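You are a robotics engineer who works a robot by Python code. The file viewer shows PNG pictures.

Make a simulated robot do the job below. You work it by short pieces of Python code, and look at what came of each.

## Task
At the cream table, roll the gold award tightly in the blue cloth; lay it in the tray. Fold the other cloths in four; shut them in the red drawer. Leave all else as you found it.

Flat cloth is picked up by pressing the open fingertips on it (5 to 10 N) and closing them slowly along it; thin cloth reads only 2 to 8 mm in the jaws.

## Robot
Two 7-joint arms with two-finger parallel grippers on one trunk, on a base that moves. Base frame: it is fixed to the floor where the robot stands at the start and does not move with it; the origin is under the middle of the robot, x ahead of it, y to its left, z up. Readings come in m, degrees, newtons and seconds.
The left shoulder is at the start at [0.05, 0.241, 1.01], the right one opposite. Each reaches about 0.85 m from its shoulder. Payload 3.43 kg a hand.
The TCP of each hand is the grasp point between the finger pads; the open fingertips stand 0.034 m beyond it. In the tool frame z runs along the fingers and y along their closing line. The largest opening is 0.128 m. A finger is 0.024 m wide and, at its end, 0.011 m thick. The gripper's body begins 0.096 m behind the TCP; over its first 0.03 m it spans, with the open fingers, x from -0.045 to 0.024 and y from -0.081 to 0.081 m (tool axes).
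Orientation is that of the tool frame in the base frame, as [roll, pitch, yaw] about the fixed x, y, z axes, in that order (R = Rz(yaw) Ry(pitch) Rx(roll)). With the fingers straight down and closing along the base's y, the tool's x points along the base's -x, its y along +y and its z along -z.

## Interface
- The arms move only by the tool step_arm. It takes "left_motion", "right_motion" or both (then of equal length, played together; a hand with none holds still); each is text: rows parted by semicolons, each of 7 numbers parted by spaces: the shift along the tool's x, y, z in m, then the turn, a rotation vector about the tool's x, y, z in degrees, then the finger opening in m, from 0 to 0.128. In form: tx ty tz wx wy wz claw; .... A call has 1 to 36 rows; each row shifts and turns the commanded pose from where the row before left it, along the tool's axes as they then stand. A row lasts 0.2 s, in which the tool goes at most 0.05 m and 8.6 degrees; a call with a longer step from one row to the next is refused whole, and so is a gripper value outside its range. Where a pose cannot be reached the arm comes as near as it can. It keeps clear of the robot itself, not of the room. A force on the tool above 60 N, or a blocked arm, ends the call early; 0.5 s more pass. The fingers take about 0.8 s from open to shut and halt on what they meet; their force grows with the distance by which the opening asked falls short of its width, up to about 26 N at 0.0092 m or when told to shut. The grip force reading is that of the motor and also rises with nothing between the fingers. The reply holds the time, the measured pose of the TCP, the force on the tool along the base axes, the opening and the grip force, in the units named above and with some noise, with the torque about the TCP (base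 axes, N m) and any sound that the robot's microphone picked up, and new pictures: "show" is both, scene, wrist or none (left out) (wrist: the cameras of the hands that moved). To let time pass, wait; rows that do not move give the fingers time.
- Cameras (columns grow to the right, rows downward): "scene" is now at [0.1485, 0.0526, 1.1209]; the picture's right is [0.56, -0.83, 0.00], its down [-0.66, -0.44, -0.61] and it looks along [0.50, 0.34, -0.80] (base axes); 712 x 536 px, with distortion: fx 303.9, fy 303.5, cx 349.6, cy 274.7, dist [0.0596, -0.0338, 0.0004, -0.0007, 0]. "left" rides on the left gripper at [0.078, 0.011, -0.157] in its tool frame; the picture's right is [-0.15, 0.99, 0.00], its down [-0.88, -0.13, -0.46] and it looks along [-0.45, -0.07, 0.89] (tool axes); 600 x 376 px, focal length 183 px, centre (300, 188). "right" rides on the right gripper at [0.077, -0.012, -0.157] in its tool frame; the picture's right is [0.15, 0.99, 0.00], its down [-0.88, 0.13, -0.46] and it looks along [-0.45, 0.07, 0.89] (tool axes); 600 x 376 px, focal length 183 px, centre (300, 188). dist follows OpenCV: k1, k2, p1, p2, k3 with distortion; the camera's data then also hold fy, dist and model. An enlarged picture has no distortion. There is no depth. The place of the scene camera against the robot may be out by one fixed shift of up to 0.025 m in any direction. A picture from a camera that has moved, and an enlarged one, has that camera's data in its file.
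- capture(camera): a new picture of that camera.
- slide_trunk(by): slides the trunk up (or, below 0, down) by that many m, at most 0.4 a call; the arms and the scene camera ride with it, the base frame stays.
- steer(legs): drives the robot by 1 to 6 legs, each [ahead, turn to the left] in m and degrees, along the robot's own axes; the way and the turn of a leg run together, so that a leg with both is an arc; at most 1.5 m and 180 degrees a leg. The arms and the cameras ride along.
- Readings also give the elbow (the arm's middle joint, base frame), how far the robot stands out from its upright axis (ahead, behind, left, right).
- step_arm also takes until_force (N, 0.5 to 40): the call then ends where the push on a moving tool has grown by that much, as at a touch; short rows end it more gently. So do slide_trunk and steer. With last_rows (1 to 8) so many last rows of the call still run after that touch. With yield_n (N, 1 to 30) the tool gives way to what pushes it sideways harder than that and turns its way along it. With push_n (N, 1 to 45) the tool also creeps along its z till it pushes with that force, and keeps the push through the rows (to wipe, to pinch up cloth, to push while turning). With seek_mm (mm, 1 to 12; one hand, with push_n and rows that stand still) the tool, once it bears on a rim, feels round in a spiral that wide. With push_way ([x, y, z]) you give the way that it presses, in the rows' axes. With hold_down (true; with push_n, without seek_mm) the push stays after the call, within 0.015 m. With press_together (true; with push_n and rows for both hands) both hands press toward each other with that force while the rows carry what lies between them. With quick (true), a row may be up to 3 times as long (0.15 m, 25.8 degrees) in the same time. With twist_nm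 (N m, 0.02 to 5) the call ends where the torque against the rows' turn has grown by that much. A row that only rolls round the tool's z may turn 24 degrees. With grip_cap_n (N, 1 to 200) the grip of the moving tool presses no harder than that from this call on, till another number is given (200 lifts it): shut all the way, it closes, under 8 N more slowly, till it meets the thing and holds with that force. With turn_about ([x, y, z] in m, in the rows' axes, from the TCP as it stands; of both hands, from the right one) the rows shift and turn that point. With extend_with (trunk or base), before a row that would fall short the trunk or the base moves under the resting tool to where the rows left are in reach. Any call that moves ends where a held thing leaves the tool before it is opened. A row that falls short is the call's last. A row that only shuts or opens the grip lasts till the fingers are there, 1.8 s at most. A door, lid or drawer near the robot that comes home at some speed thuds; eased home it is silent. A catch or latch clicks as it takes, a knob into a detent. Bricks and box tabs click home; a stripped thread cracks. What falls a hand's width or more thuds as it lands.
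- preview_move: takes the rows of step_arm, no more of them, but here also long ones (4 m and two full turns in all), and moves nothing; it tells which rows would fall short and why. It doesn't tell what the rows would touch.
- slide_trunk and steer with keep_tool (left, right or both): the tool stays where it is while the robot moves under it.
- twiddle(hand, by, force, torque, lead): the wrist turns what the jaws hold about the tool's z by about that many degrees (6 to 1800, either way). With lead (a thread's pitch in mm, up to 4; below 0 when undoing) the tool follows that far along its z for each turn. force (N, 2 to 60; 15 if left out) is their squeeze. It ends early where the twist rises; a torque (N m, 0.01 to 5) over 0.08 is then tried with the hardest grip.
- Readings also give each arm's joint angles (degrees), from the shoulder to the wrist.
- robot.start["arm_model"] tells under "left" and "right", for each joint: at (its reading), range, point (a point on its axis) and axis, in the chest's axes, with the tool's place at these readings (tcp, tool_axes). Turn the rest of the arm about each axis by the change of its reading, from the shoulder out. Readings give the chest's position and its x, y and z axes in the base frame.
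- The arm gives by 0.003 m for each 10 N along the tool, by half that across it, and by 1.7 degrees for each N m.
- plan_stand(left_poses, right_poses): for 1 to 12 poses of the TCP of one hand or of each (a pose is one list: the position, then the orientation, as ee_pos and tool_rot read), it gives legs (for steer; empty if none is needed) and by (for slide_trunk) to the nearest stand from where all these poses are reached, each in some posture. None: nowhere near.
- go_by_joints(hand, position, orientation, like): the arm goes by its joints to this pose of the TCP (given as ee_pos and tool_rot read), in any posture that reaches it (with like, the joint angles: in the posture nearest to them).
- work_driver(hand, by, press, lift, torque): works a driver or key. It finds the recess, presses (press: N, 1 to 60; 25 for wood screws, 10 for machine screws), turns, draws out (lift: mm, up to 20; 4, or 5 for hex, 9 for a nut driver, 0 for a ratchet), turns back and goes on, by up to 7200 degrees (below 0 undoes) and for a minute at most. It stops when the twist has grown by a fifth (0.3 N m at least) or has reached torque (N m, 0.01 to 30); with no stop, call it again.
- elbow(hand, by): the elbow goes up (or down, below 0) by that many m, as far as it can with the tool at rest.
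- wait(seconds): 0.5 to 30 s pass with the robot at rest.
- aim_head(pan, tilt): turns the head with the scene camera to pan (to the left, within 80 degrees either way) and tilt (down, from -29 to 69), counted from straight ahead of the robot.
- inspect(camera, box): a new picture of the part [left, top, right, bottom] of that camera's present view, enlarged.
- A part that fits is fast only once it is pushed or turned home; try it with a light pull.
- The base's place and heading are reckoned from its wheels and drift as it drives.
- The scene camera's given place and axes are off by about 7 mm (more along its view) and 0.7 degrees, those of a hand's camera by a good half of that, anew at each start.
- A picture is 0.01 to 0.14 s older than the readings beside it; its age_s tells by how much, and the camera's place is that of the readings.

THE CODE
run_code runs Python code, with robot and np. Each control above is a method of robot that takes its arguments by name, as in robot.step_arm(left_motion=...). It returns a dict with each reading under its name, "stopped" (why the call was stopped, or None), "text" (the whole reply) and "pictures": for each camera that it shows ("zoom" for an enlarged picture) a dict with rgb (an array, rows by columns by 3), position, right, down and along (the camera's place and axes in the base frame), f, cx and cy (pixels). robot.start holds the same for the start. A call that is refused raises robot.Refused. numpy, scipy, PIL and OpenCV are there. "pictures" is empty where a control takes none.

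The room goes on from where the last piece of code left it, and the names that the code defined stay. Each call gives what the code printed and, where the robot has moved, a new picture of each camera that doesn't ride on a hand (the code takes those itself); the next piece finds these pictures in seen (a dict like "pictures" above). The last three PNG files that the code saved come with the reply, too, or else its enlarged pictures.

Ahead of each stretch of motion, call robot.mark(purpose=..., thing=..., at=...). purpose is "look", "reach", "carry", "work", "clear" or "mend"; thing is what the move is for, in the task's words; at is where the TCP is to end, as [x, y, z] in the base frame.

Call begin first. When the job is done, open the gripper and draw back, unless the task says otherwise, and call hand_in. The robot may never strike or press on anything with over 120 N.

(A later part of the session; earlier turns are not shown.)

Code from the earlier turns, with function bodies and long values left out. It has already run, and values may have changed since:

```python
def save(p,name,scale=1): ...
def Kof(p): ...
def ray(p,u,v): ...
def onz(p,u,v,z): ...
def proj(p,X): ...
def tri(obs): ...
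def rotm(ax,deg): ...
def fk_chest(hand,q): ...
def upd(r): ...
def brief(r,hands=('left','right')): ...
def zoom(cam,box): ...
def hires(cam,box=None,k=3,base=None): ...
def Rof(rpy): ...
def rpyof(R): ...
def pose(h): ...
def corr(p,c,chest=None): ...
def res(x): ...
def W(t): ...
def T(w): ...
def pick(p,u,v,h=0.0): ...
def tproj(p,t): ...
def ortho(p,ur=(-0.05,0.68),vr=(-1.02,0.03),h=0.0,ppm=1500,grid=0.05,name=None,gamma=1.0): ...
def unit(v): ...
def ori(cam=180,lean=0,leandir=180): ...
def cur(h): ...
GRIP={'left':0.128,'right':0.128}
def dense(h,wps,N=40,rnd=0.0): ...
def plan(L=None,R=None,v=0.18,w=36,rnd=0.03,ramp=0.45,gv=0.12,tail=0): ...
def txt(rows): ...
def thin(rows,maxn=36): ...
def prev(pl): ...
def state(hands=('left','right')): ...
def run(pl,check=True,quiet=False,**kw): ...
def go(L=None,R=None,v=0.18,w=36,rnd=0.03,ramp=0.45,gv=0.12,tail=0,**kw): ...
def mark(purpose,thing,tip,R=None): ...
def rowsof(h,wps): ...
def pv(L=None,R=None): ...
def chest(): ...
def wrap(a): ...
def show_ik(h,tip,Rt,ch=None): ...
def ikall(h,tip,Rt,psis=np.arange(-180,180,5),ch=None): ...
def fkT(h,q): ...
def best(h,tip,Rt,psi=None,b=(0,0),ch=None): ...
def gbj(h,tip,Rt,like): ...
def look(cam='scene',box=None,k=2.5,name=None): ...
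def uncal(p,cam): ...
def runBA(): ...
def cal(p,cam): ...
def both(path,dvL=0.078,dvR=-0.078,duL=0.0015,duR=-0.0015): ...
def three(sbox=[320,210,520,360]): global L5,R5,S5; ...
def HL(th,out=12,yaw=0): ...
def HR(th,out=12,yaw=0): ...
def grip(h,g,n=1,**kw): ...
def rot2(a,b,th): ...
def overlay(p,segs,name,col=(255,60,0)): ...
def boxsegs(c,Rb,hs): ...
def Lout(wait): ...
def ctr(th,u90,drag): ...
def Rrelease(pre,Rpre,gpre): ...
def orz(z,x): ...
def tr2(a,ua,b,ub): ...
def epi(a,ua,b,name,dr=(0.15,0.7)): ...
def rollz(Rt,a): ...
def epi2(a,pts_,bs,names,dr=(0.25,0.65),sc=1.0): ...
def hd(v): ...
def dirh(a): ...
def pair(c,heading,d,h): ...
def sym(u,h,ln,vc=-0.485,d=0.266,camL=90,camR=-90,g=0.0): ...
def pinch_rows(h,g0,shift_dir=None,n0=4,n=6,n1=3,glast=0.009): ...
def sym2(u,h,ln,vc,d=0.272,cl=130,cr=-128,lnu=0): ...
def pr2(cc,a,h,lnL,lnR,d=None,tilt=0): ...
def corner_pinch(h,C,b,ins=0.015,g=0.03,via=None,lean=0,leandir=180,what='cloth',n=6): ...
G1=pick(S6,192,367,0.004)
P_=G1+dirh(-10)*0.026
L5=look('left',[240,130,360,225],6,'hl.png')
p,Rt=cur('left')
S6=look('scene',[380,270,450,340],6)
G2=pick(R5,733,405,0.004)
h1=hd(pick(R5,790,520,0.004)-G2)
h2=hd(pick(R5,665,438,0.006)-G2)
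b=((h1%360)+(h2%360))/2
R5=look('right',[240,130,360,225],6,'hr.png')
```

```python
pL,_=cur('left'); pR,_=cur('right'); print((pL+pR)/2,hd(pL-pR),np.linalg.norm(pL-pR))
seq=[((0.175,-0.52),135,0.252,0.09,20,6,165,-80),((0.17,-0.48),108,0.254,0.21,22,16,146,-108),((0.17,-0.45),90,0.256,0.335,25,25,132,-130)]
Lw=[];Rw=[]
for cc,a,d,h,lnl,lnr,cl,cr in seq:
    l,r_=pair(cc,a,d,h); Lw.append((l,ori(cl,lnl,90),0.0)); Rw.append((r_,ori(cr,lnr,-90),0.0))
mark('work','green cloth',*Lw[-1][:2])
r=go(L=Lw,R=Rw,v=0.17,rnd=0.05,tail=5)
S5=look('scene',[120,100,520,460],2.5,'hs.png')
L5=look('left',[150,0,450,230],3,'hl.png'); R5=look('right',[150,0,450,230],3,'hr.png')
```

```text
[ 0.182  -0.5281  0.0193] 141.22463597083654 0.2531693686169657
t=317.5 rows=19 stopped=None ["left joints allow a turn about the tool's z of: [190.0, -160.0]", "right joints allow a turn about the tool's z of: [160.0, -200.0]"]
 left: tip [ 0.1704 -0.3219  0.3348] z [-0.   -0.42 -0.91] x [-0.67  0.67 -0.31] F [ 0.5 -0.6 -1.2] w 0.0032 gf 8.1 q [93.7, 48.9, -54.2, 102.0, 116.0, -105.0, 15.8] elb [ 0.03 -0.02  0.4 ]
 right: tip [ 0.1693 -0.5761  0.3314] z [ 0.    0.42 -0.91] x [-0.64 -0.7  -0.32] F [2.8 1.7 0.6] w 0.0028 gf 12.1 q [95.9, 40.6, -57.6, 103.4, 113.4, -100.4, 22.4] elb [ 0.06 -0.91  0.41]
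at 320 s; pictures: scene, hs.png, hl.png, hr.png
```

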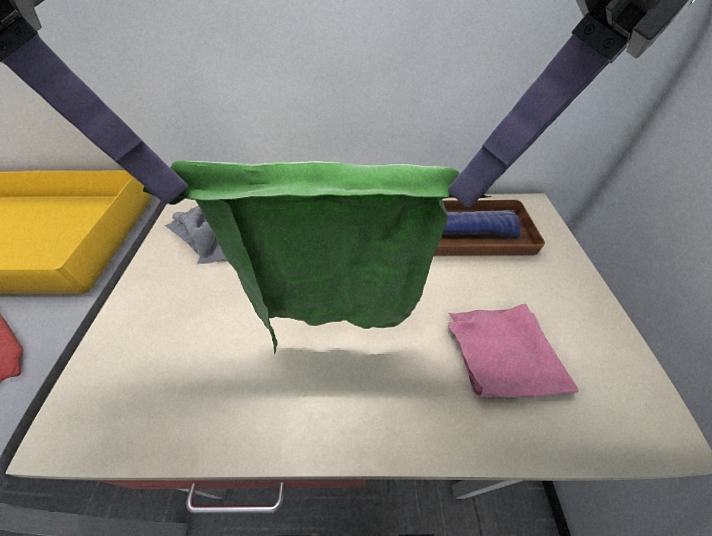

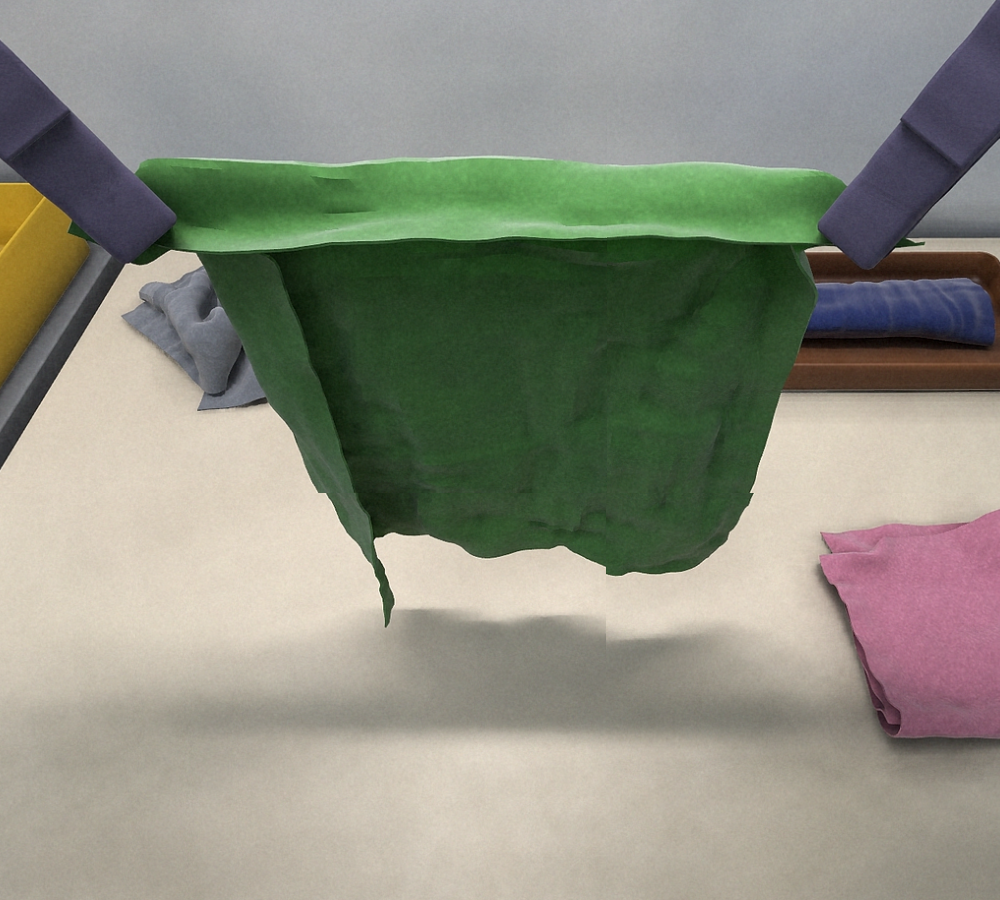

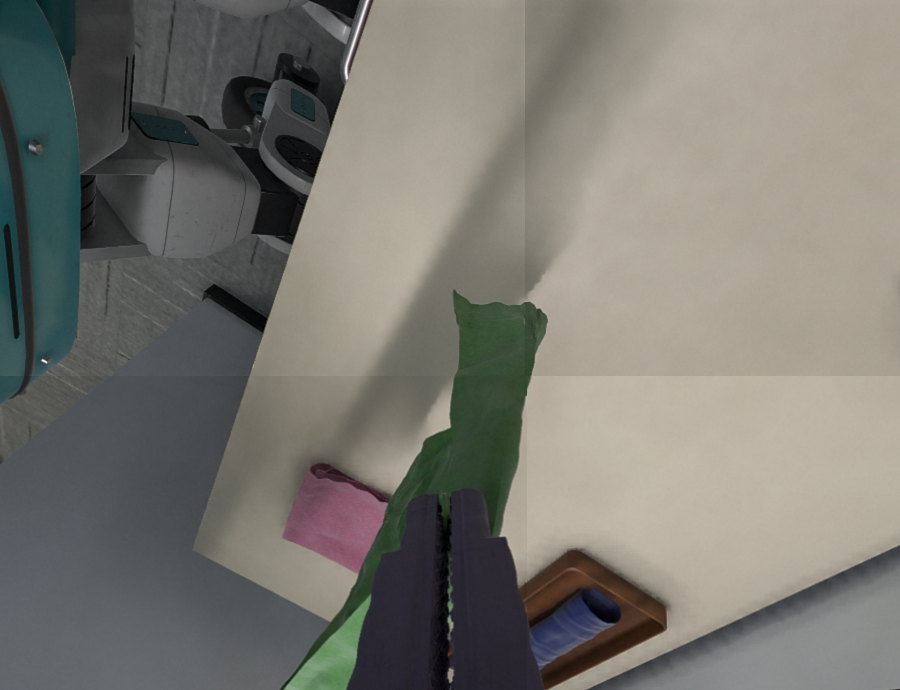

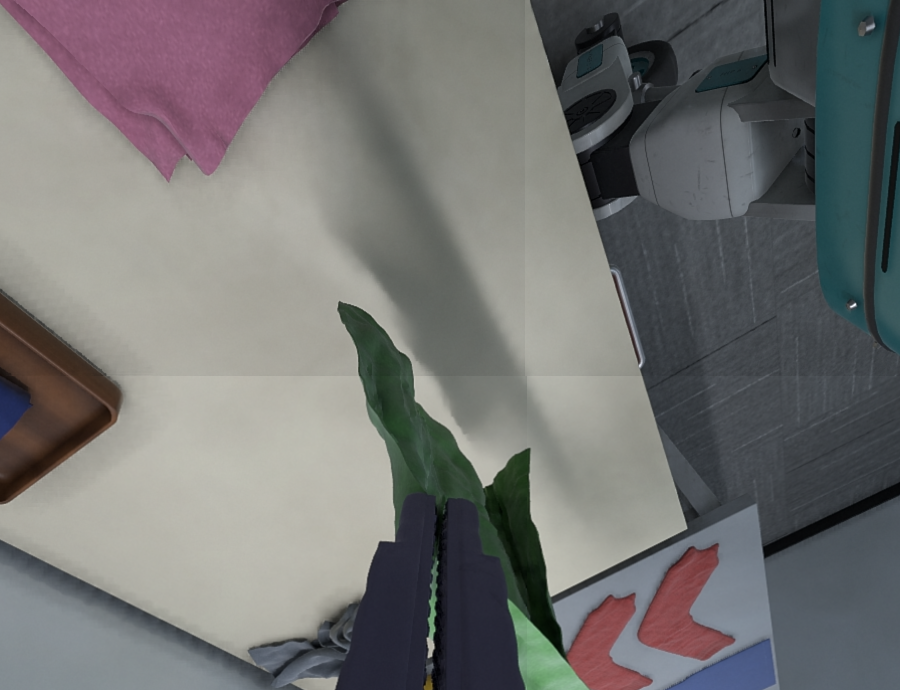

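```python
def sym3(u,h,vc,d,lnl,lnr,cl,cr,dh=0,du=0):
    return ([u+du,vc+d/2,h+dh],ori(cl,lnl,90),0.0),([u-du,vc-d/2,h-dh],ori(cr,lnr,-90),0.0)
w=sym3(0.15,0.31,-0.43,0.264,20,20,105,-125)
r=go(L=[w[0]],R=[w[1]],v=0.06,w=25,tail=5)
r=upd(robot.wait(seconds=1.5)); state()
S5=look('scene',[100,100,500,460],2.5,'hs.png')
L5=look('left',[150,0,450,230],3,'hl.png'); R5=look('right',[150,0,450,230],3,'hr.png')
```

```text
t=323.0 rows=13 stopped=None ["left joints allow a turn about the tool's z of: [160.0, -190.0]", "right joints allow a turn about the tool's z of: [160.0, -200.0]"]
 left: tip [ 0.1503 -0.2986  0.3096] z [ 0.   -0.34 -0.94] x [-0.26  0.91 -0.33] F [ 0.5 -5.4  1. ] w 0.0032 gf 8.1 q [92.8, 53.4, -55.6, 108.5, 115.4, -105.9, -10.7] elb [ 0.01 -0.    0.39]
 right: tip [ 0.1501 -0.5606  0.3093] z [-0.    0.35 -0.94] x [-0.57 -0.77 -0.29] F [1.8 2.9 2.6] w 0.0028 gf 12.7 q [95.8, 37.7, -59.6, 108.0, 111.4, -100.5, 23.0] elb [ 0.07 -0.9   0.41]
 left: tip [ 0.1503 -0.2987  0.3096] z [ 0.   -0.34 -0.94] x [-0.26  0.91 -0.33] F [ 0.5 -5.4  1. ] w 0.0032 gf 7.8 q [92.8, 53.4, -55.6, 108.5, 115.4, -105.9, -10.7] elb [ 0.01 -0.    0.39]
 right: tip [ 0.1501 -0.5606  0.3093] z [-0.    0.35 -0.94] x [-0.57 -0.77 -0.29] F [1.8 2.8 2.7] w 0.0028 gf 12.4 q [95.8, 37.7, -59.6, 108.0, 111.4, -100.5, 23.0] elb [ 0.07 -0.9   0.41]
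at 325 s; pictures: scene, hs.png, hl.png, hr.png
```

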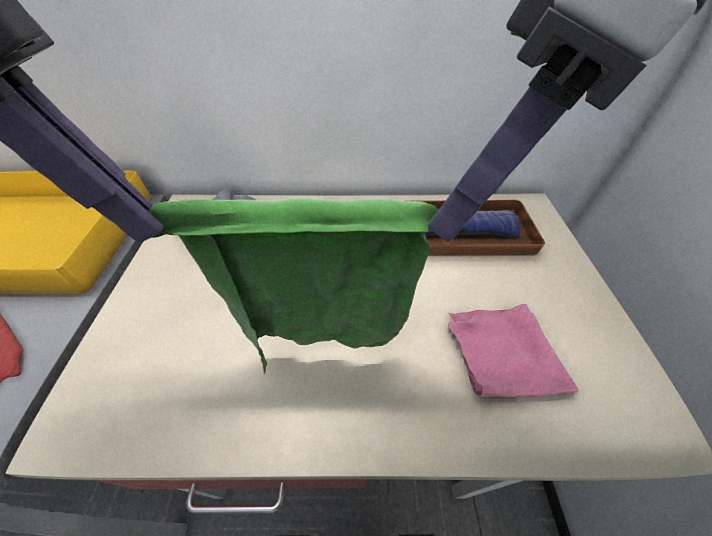

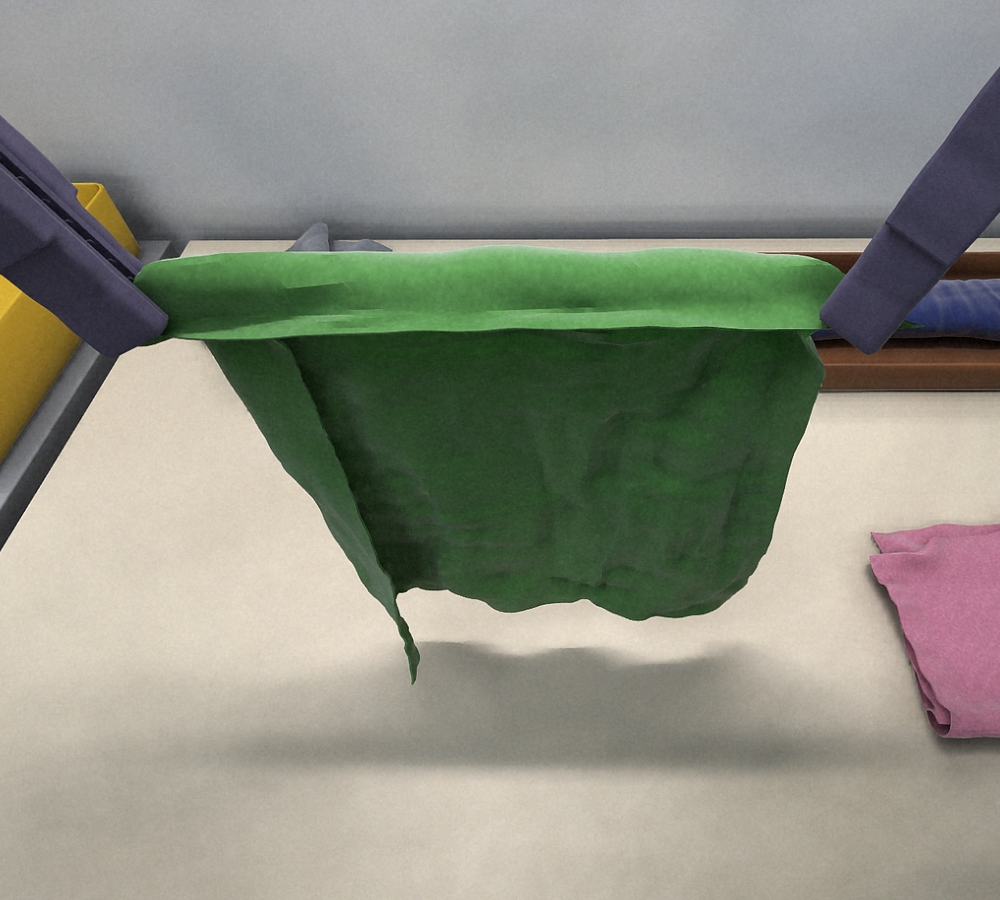

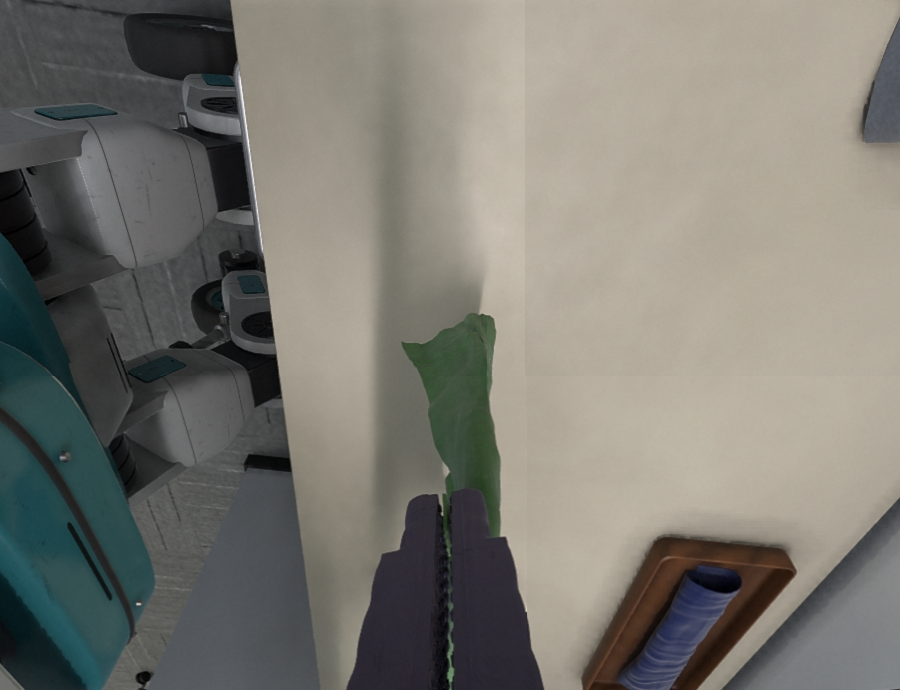

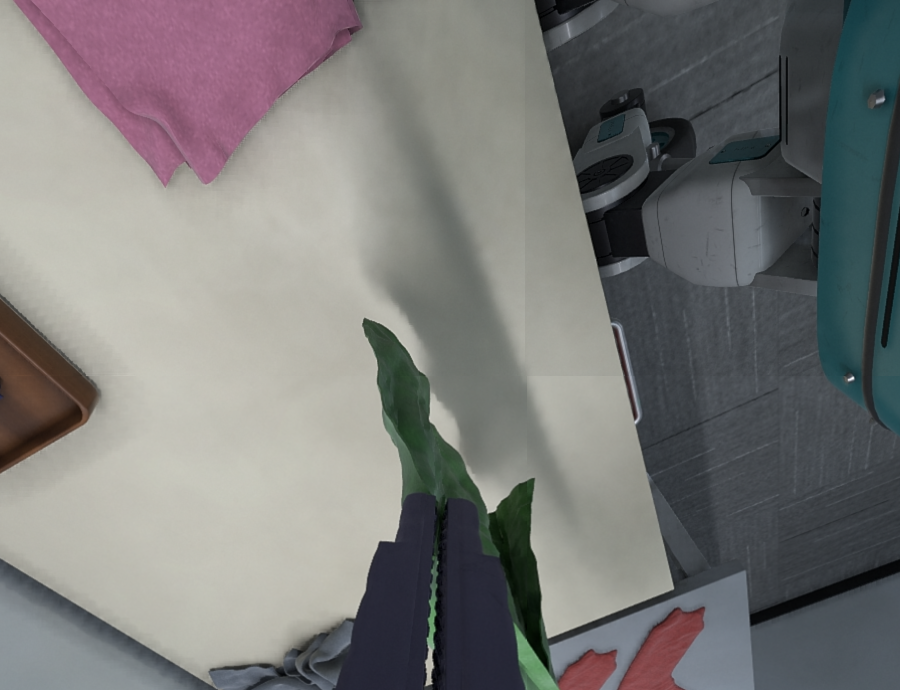

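```python
print(tr2(S5,(413,684),L5,(401,342)),tr2(S5,(413,684),R5,(534,478)))
for uv in[(750,580),(735,598),(765,555),(715,612)]: print(uv,tr2(S5,uv,R5,(363,319)))
print('fold',tr2(S5,(397,593),L5,(480,314)))
```

```text
(array([ 0.1133, -0.3523,  0.0644]), 0.0001) (array([ 0.1133, -0.3523,  0.0627]), 0.0007)
(750, 580) (array([ 0.1751, -0.5553,  0.0741]), 0.0008)
(735, 598) (array([ 0.1776, -0.5478,  0.049 ]), 0.0011)
(765, 555) (array([ 0.1733, -0.5628,  0.102 ]), 0.0041)
(715, 612) (array([ 0.1822, -0.5376,  0.02  ]), 0.0011)
fold (array([ 0.171 , -0.3289,  0.0609]), 0.0035)
at 325 s; pictures: none, as the robot has not moved
```

```python
ws=[sym3(0.125,0.29,-0.345,0.257,20,22,120,-125,dh=-0.012),sym3(0.12,0.252,-0.34,0.255,18,20,125,-125,dh=-0.022),sym3(0.135,0.245,-0.44,0.255,18,18,128,-128,dh=-0.022)]
mark('work','green cloth',[0.26,-0.31,0.13])
r=go(L=[w[0] for w in ws],R=[w[1] for w in ws],v=[0.1,0.06,0.1],rnd=0.015,tail=1)
S5=look('scene',[100,150,500,460],2.5,'hs.png')
L5=look('left',[150,0,450,230],3,'hl.png'); R5=look('right',[150,0,450,230],3,'hr.png')
```

```text
t=328.1 rows=17 stopped=None ["left joints allow a turn about the tool's z of: [190.0, -160.0]", "right joints allow a turn about the tool's z of: [150.0, -200.0]"]
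 left: tip [ 0.1344 -0.3122  0.2233] z [-0.   -0.31 -0.95] x [-0.61  0.75 -0.24] F [ 1.3 -0.6  0.6] w 0.0032 gf 8.0 q [85.1, 57.3, -61.6, 119.9, 108.3, -96.0, 13.1] elb [-0.01  0.01  0.36]
 right: tip [ 0.1348 -0.5691  0.2669] z [ 0.    0.31 -0.95] x [-0.62 -0.75 -0.24] F [1.2 2.9 0.2] w 0.0028 gf 12.4 q [93.0, 40.9, -62.6, 115.3, 109.0, -97.6, 28.0] elb [ 0.06 -0.91  0.39]
at 328 s; pictures: scene, hs.png, hl.png, hr.png
```

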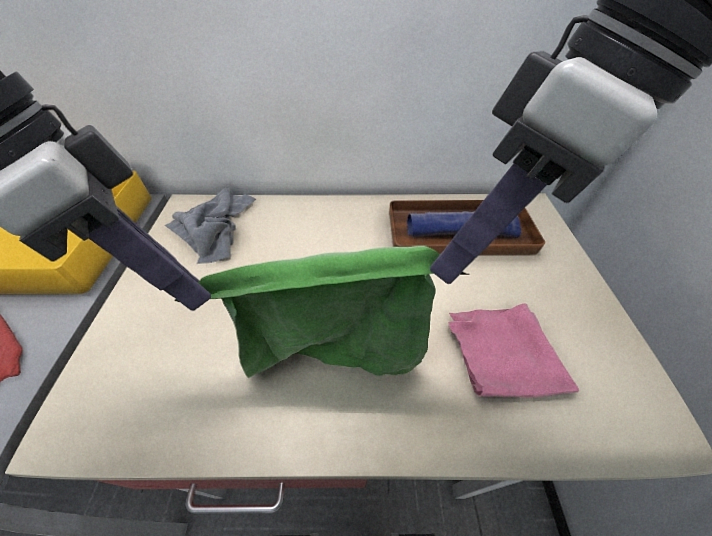

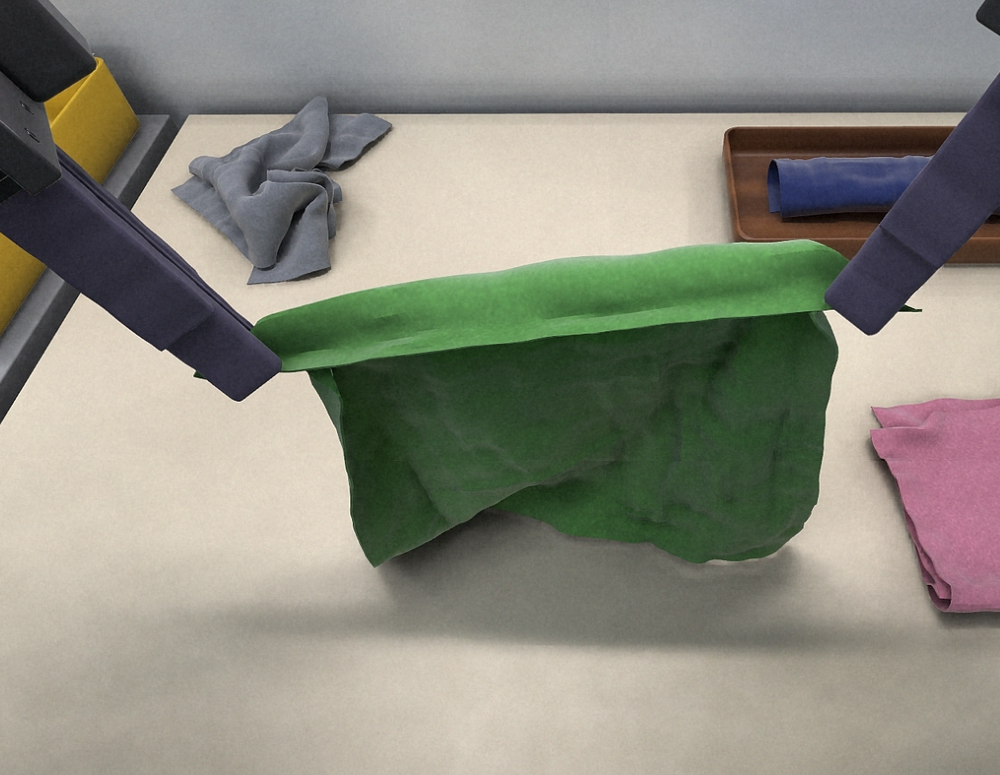

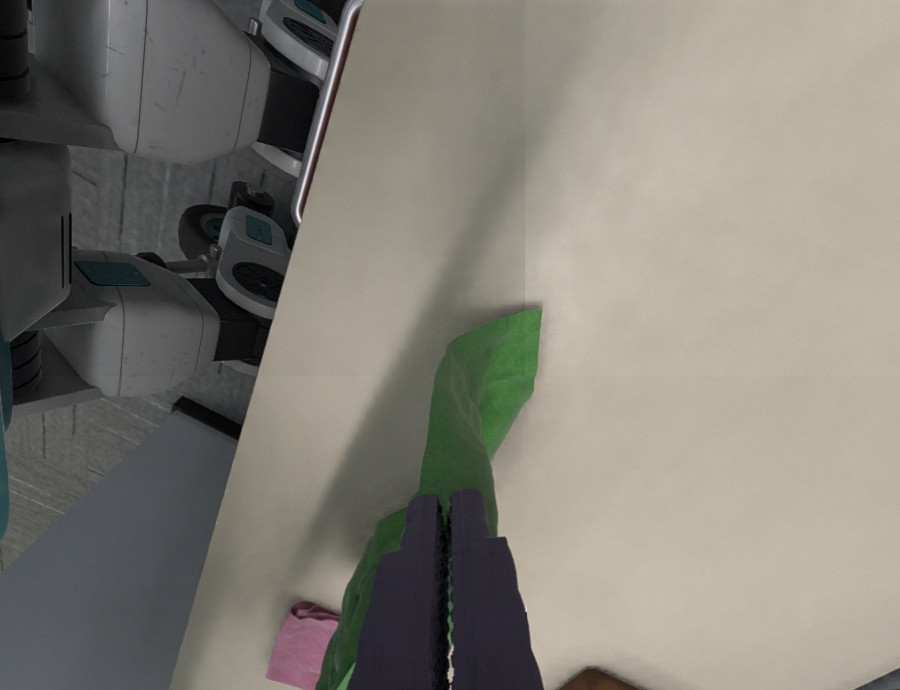

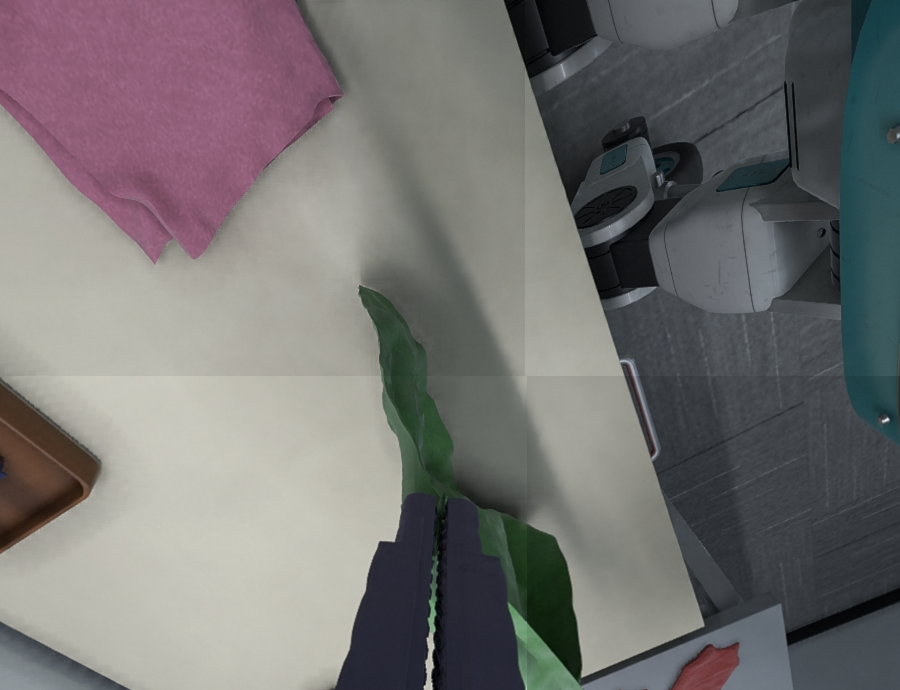

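```python
ws=[sym3(0.175,0.25,-0.445,0.256,18,18,130,-130,dh=-0.003),sym3(0.225,0.235,-0.445,0.256,17,17,132,-132),sym3(0.27,0.18,-0.445,0.256,15,15,132,-132),sym3(0.305,0.13,-0.445,0.256,12,12,132,-132)]
r=go(L=[w[0] for w in ws],R=[w[1] for w in ws],v=0.1,rnd=0.015,tail=1)
S5=look('scene',[180,190,480,420],3.2,'hs.png')
L5=look('left',[150,0,450,230],3,'hl.png'); R5=look('right',[150,0,450,230],3,'hr.png')
```

```text
t=331.6 rows=15 stopped=None ["left joints allow a turn about the tool's z of: [160.0, -170.0]", "right joints allow a turn about the tool's z of: [170.0, -170.0]"]
 left: tip [ 0.3053 -0.3155  0.129 ] z [-0.   -0.2  -0.98] x [-0.67  0.73 -0.15] F [-0.4 -1.2  0.8] w 0.0032 gf 8.1 q [82.0, 35.4, -72.8, 79.8, 90.1, -93.3, -4.5] elb [ 0.07 -0.08  0.34]
 right: tip [ 0.305  -0.5739  0.1296] z [ 0.    0.21 -0.98] x [-0.67 -0.73 -0.15] F [ 1.2 -0.1  2.5] w 0.0028 gf 12.5 q [83.7, 26.9, -75.5, 78.5, 89.6, -91.0, 3.2] elb [ 0.1  -0.85  0.34]
at 332 s; pictures: scene, hs.png, hl.png, hr.png
```

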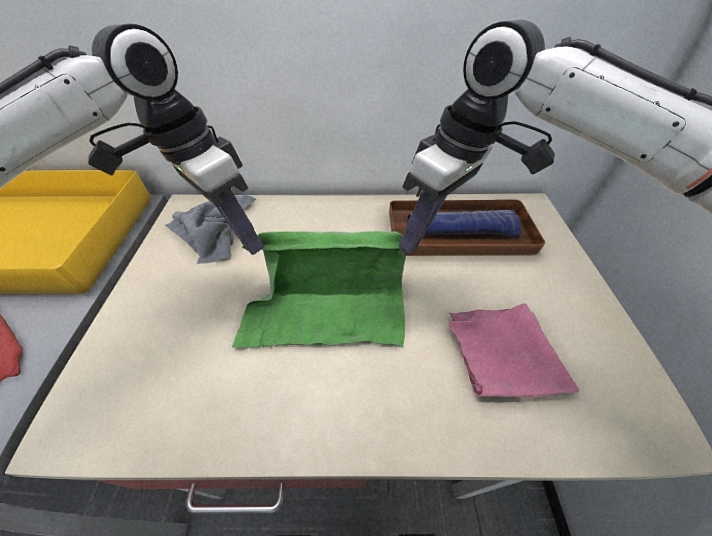

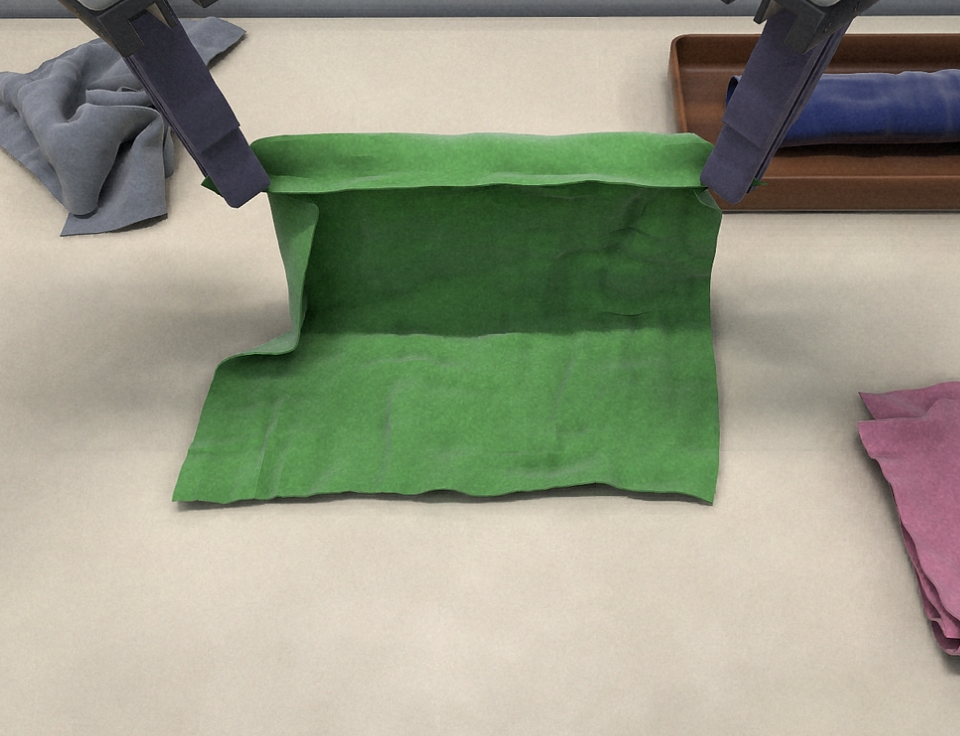

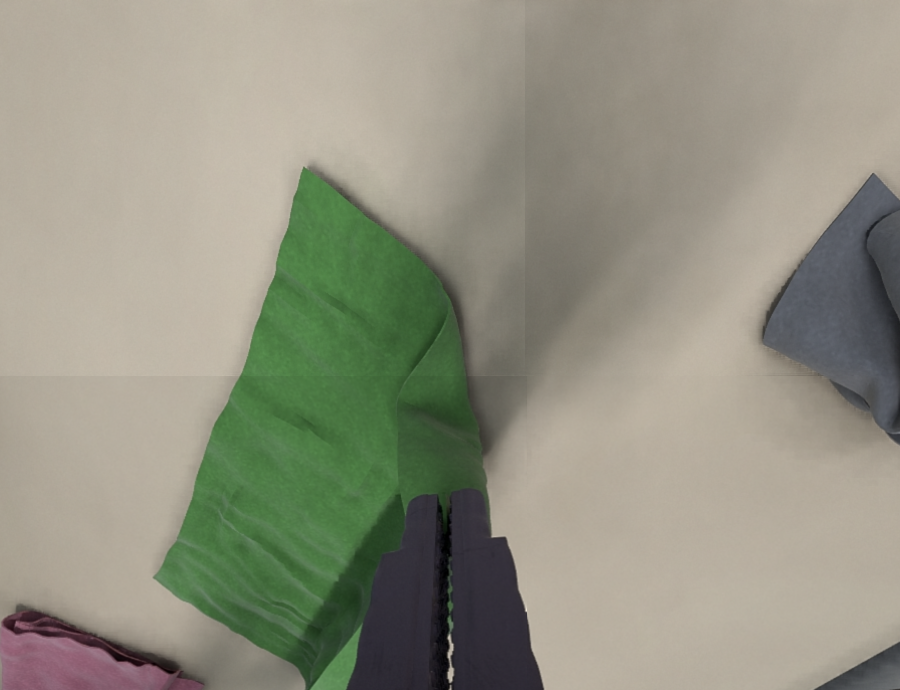

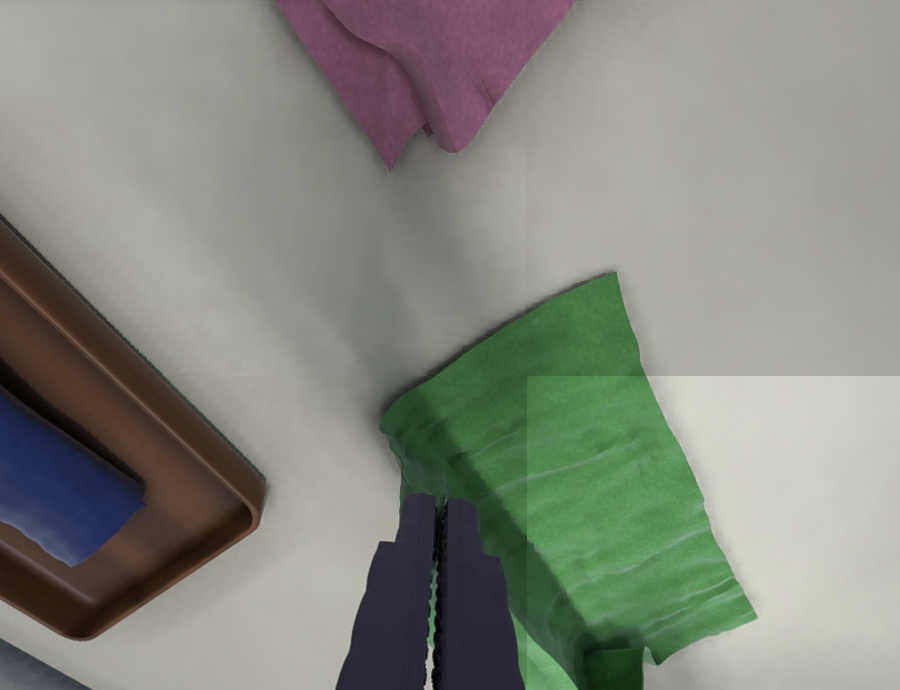

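```python
cl=tr2(S5,(173,501),L5,(304,166)); cr=tr2(S5,(712,503),R5,(616,271)); print(cl,cr,np.linalg.norm(cl[0]-cr[0]))
print('side L',pick(S5,215,375,0.005),'side R',pick(S5,715,360,0.005))
r=go(L=[([0.285,-0.318,0.135],ori(192,8,90),0)],R=[([0.285,-0.562,0.135],ori(-145,10,-90),0)],v=0.06,w=35,tail=2)
S5=look('scene',[180,190,480,420],3.2,'hs.png')
L5=look('left',[150,0,450,230],3,'hl.png'); R5=look('right',[150,0,450,230],3,'hr.png')
```

```text
(array([ 0.1842, -0.2723,  0.0069]), 0.0003) (array([ 0.1854, -0.5699,  0.    ]), 0.0007) 0.29768239786725714
side L [ 0.2683 -0.277   0.005 ] side R [ 0.2782 -0.5808  0.005 ]
t=334.4 rows=13 stopped=None ["left joints allow a turn about the tool's z of: [230.0, -110.0]", "right joints allow a turn about the tool's z of: [150.0, -190.0]"]
 left: tip [ 0.2841 -0.3182  0.1346] z [ 0.   -0.14 -0.99] x [-0.98 -0.21  0.03] F [ 2.8 -0.5  0.1] w 0.0035 gf 7.8 q [82.2, 36.1, -72.6, 86.4, 88.2, -95.9, 61.0] elb [ 0.07 -0.07  0.34]
 right: tip [ 0.2849 -0.562   0.1347] z [-0.    0.17 -0.98] x [-0.82 -0.56 -0.1 ] F [1.7 2.4 0. ] w 0.0028 gf 12.5 q [84.2, 26.1, -75.7, 82.8, 89.1, -92.8, 21.6] elb [ 0.1  -0.84  0.35]
at 334 s; pictures: scene, hs.png, hl.png, hr.png
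```

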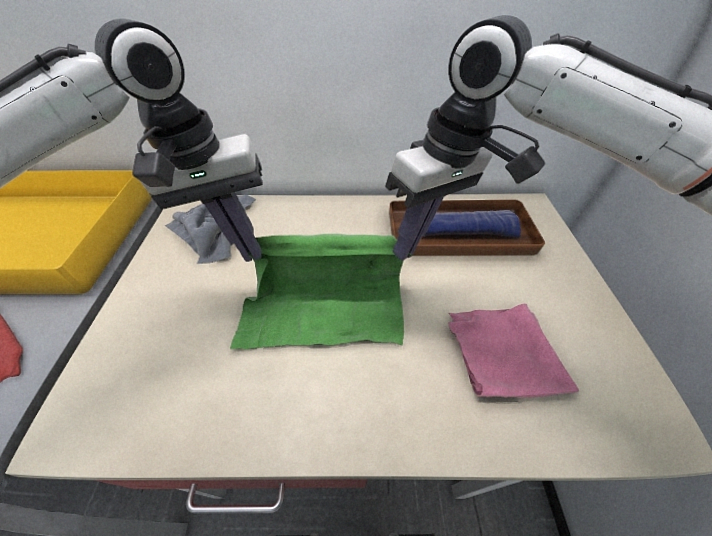

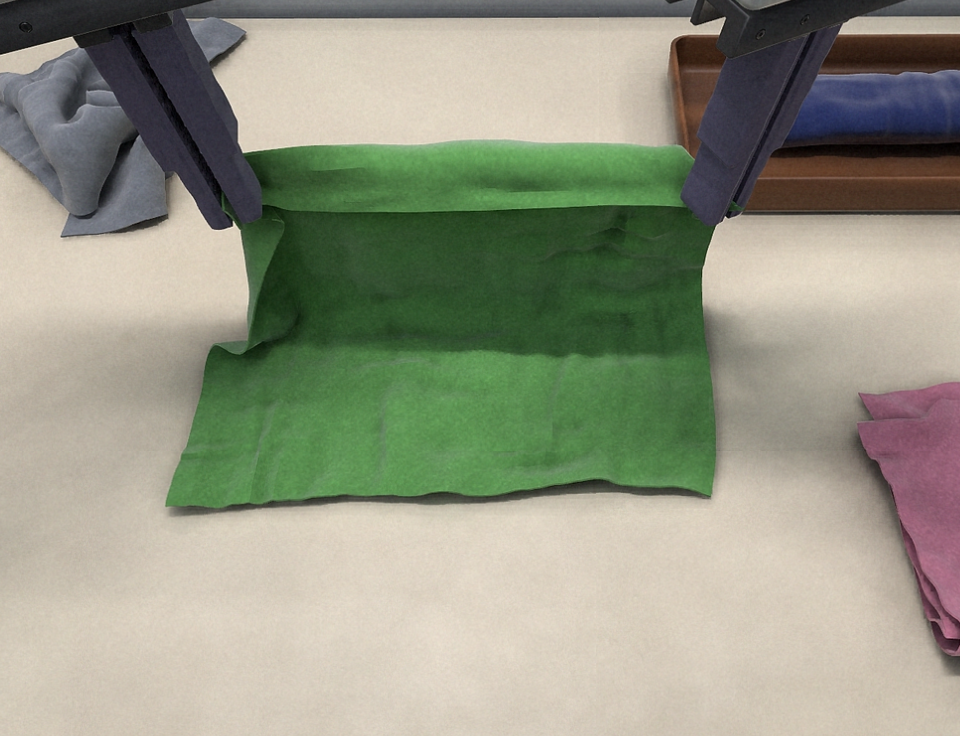

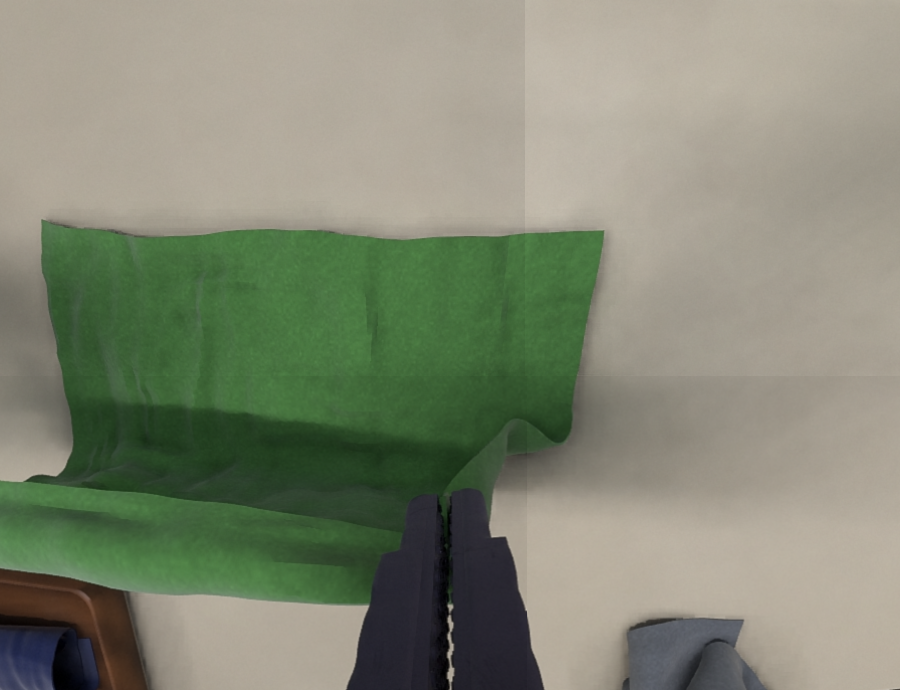

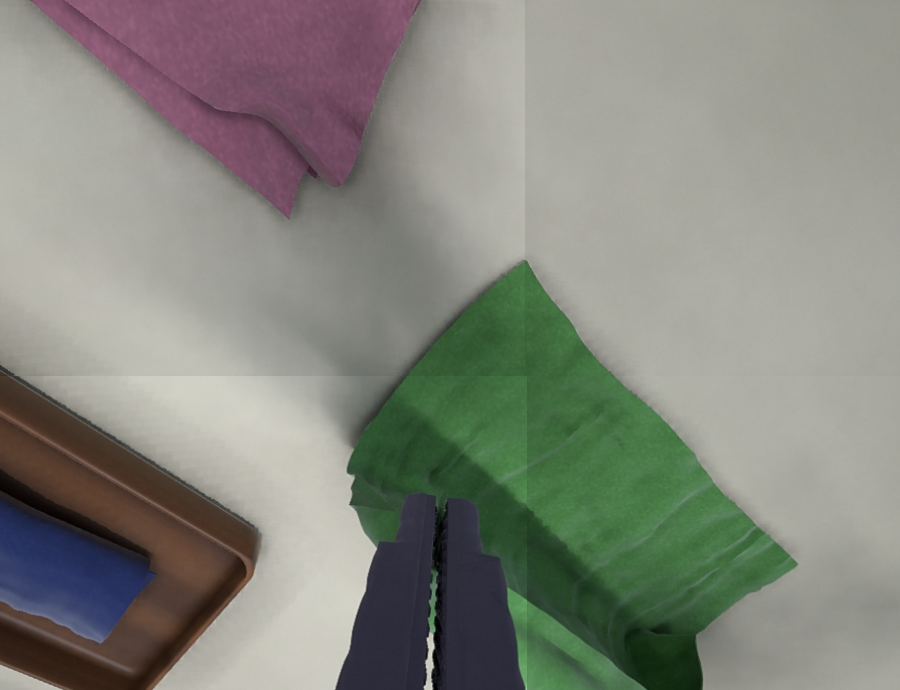

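```python
cl=tr2(S5,(166,506),L5,(604,231))[0]; cr=tr2(S5,(711,496),R5,(526,260))[0]; print(cl,cr,hd(cl-cr))
r=go(L=[([0.25,-0.303,0.115],ori(185,6,90),0),([0.21,-0.294,0.06],ori(170,4,90),0)],R=[([0.255,-0.548,0.115],ori(-140,8,-90),0),([0.217,-0.544,0.06],ori(-135,5,-90),0)],v=0.08,w=35,rnd=0.02,tail=2)
S5=look('scene',[180,220,480,420],3.2,'hs.png')
L5=look('left',[190,80,420,240],4,'hl.png'); R5=look('right',[150,60,450,240],3,'hr.png')
```

```text
[ 0.1816 -0.2692  0.0074] [ 0.19   -0.57    0.0003] 91.59959939777293
t=336.9 rows=12 stopped=None ["left joints allow a turn about the tool's z of: [220.0, -120.0]", "right joints allow a turn about the tool's z of: [150.0, -190.0]"]
 left: tip [ 0.2098 -0.2936  0.061 ] z [-0.01 -0.07 -1.  ] x [-0.99  0.17 -0.01] F [ 2.1 -0.8  0.8] w 0.0032 gf 7.4 q [74.9, 45.8, -77.9, 105.5, 82.6, -90.7, 48.4] elb [ 0.04 -0.03  0.31]
 right: tip [ 0.2174 -0.544   0.0604] z [ 0.    0.08 -1.  ] x [-0.71 -0.7  -0.06] F [ 1.5 -0.1  0.4] w 0.0028 gf 11.8 q [78.9, 26.4, -83.2, 97.5, 82.0, -88.6, 26.1] elb [ 0.1  -0.84  0.32]
at 337 s; pictures: scene, hs.png, hl.png, hr.png
```

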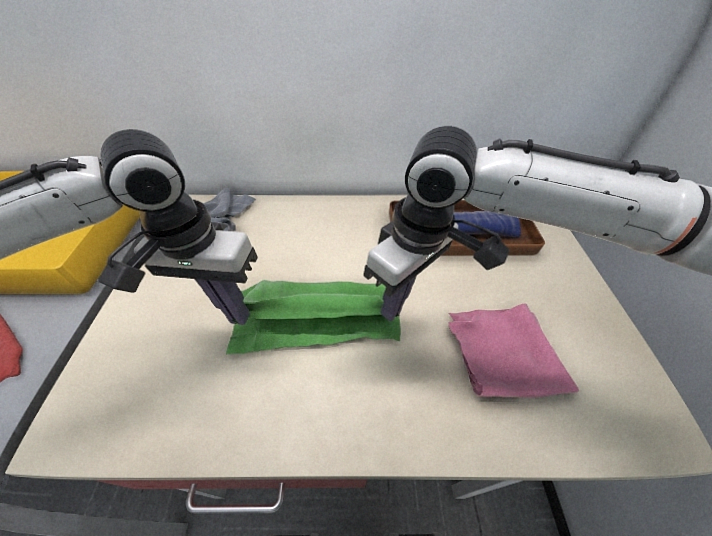

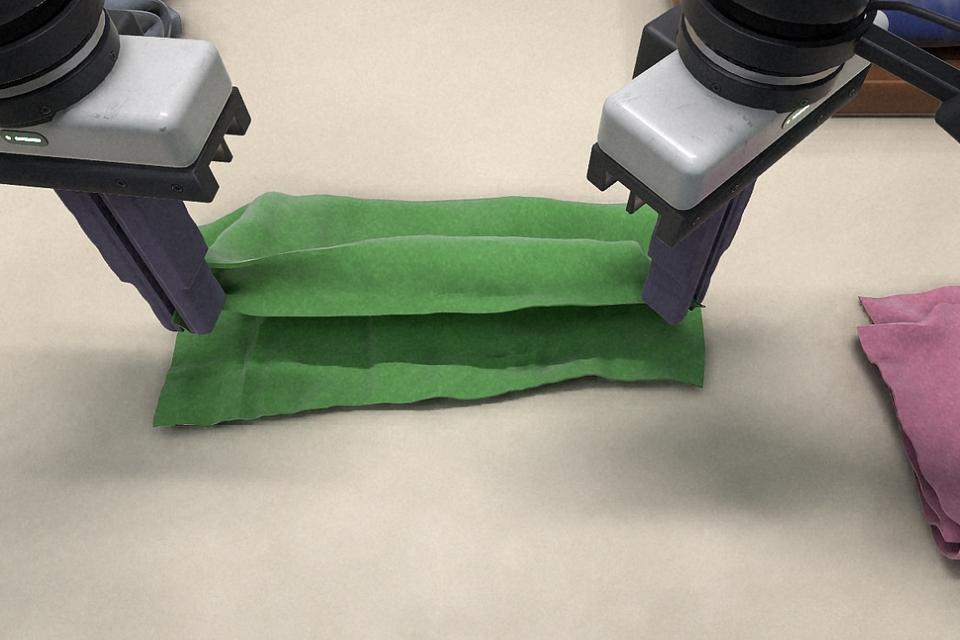

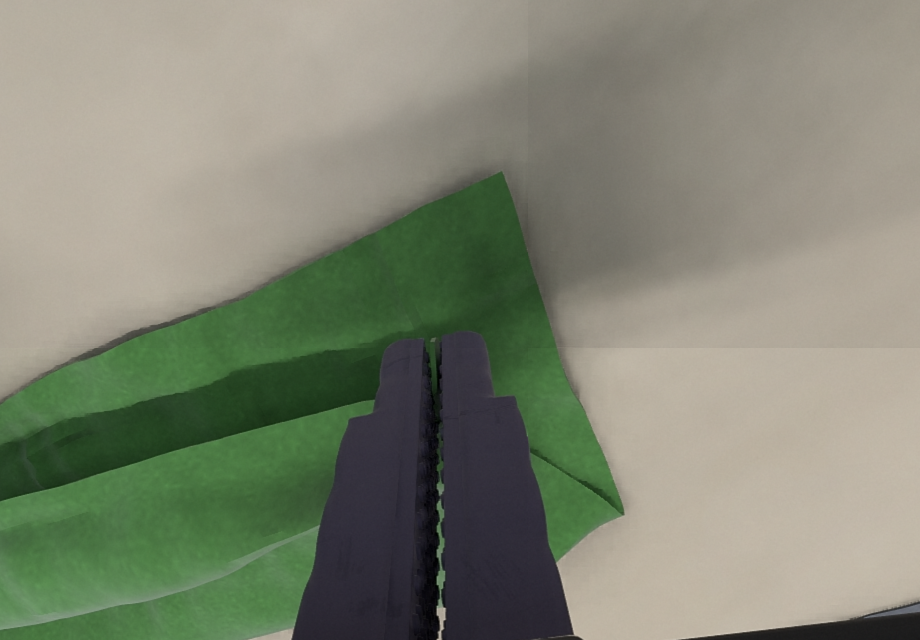

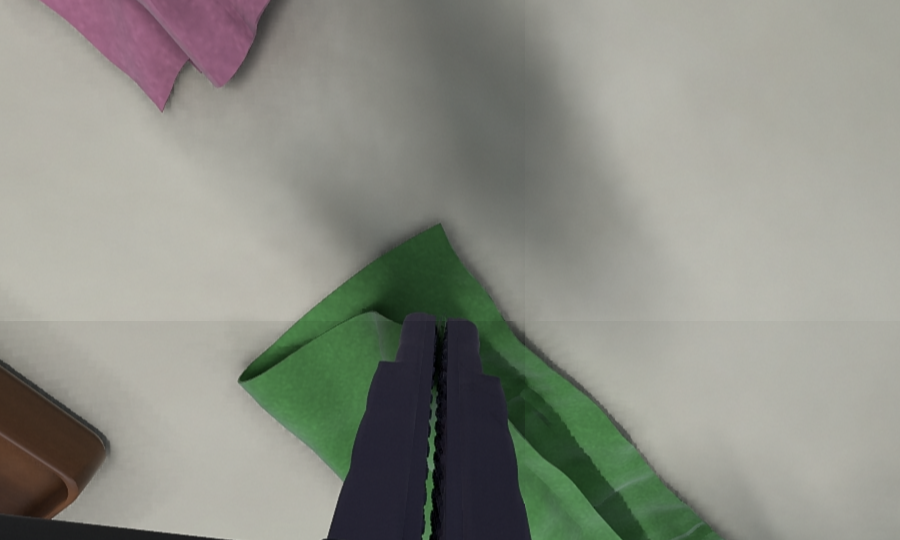

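```python
cl=tr2(S5,(153,426),L5,(502,172))[0]; cr=tr2(S5,(703,386),R5,(441,223))[0]; print(cl,cr,hd(cl-cr),np.linalg.norm(cl-cr))
print('far left',pick(L5,623,514,0.008),'far right',pick(R5,238,381,0.01))
S6=look('scene',[215,255,315,365],6); save(S6,'hs.png',1.5)
L6=look('left',[280,150,370,240],6); save(L6,'hl.png',1.5)
R6=look('right',[280,170,420,250],6); save(R6,'hr.png',1.3)
```

```text
[ 0.1721 -0.2646  0.0074] [ 0.1984 -0.5659  0.0009] 94.98861366589963 0.3025155037349325
far left [ 0.306  -0.2547  0.008 ] far right [ 0.3205 -0.5677  0.01  ]
at 337 s; pictures: hs.png, hl.png, hr.png
```

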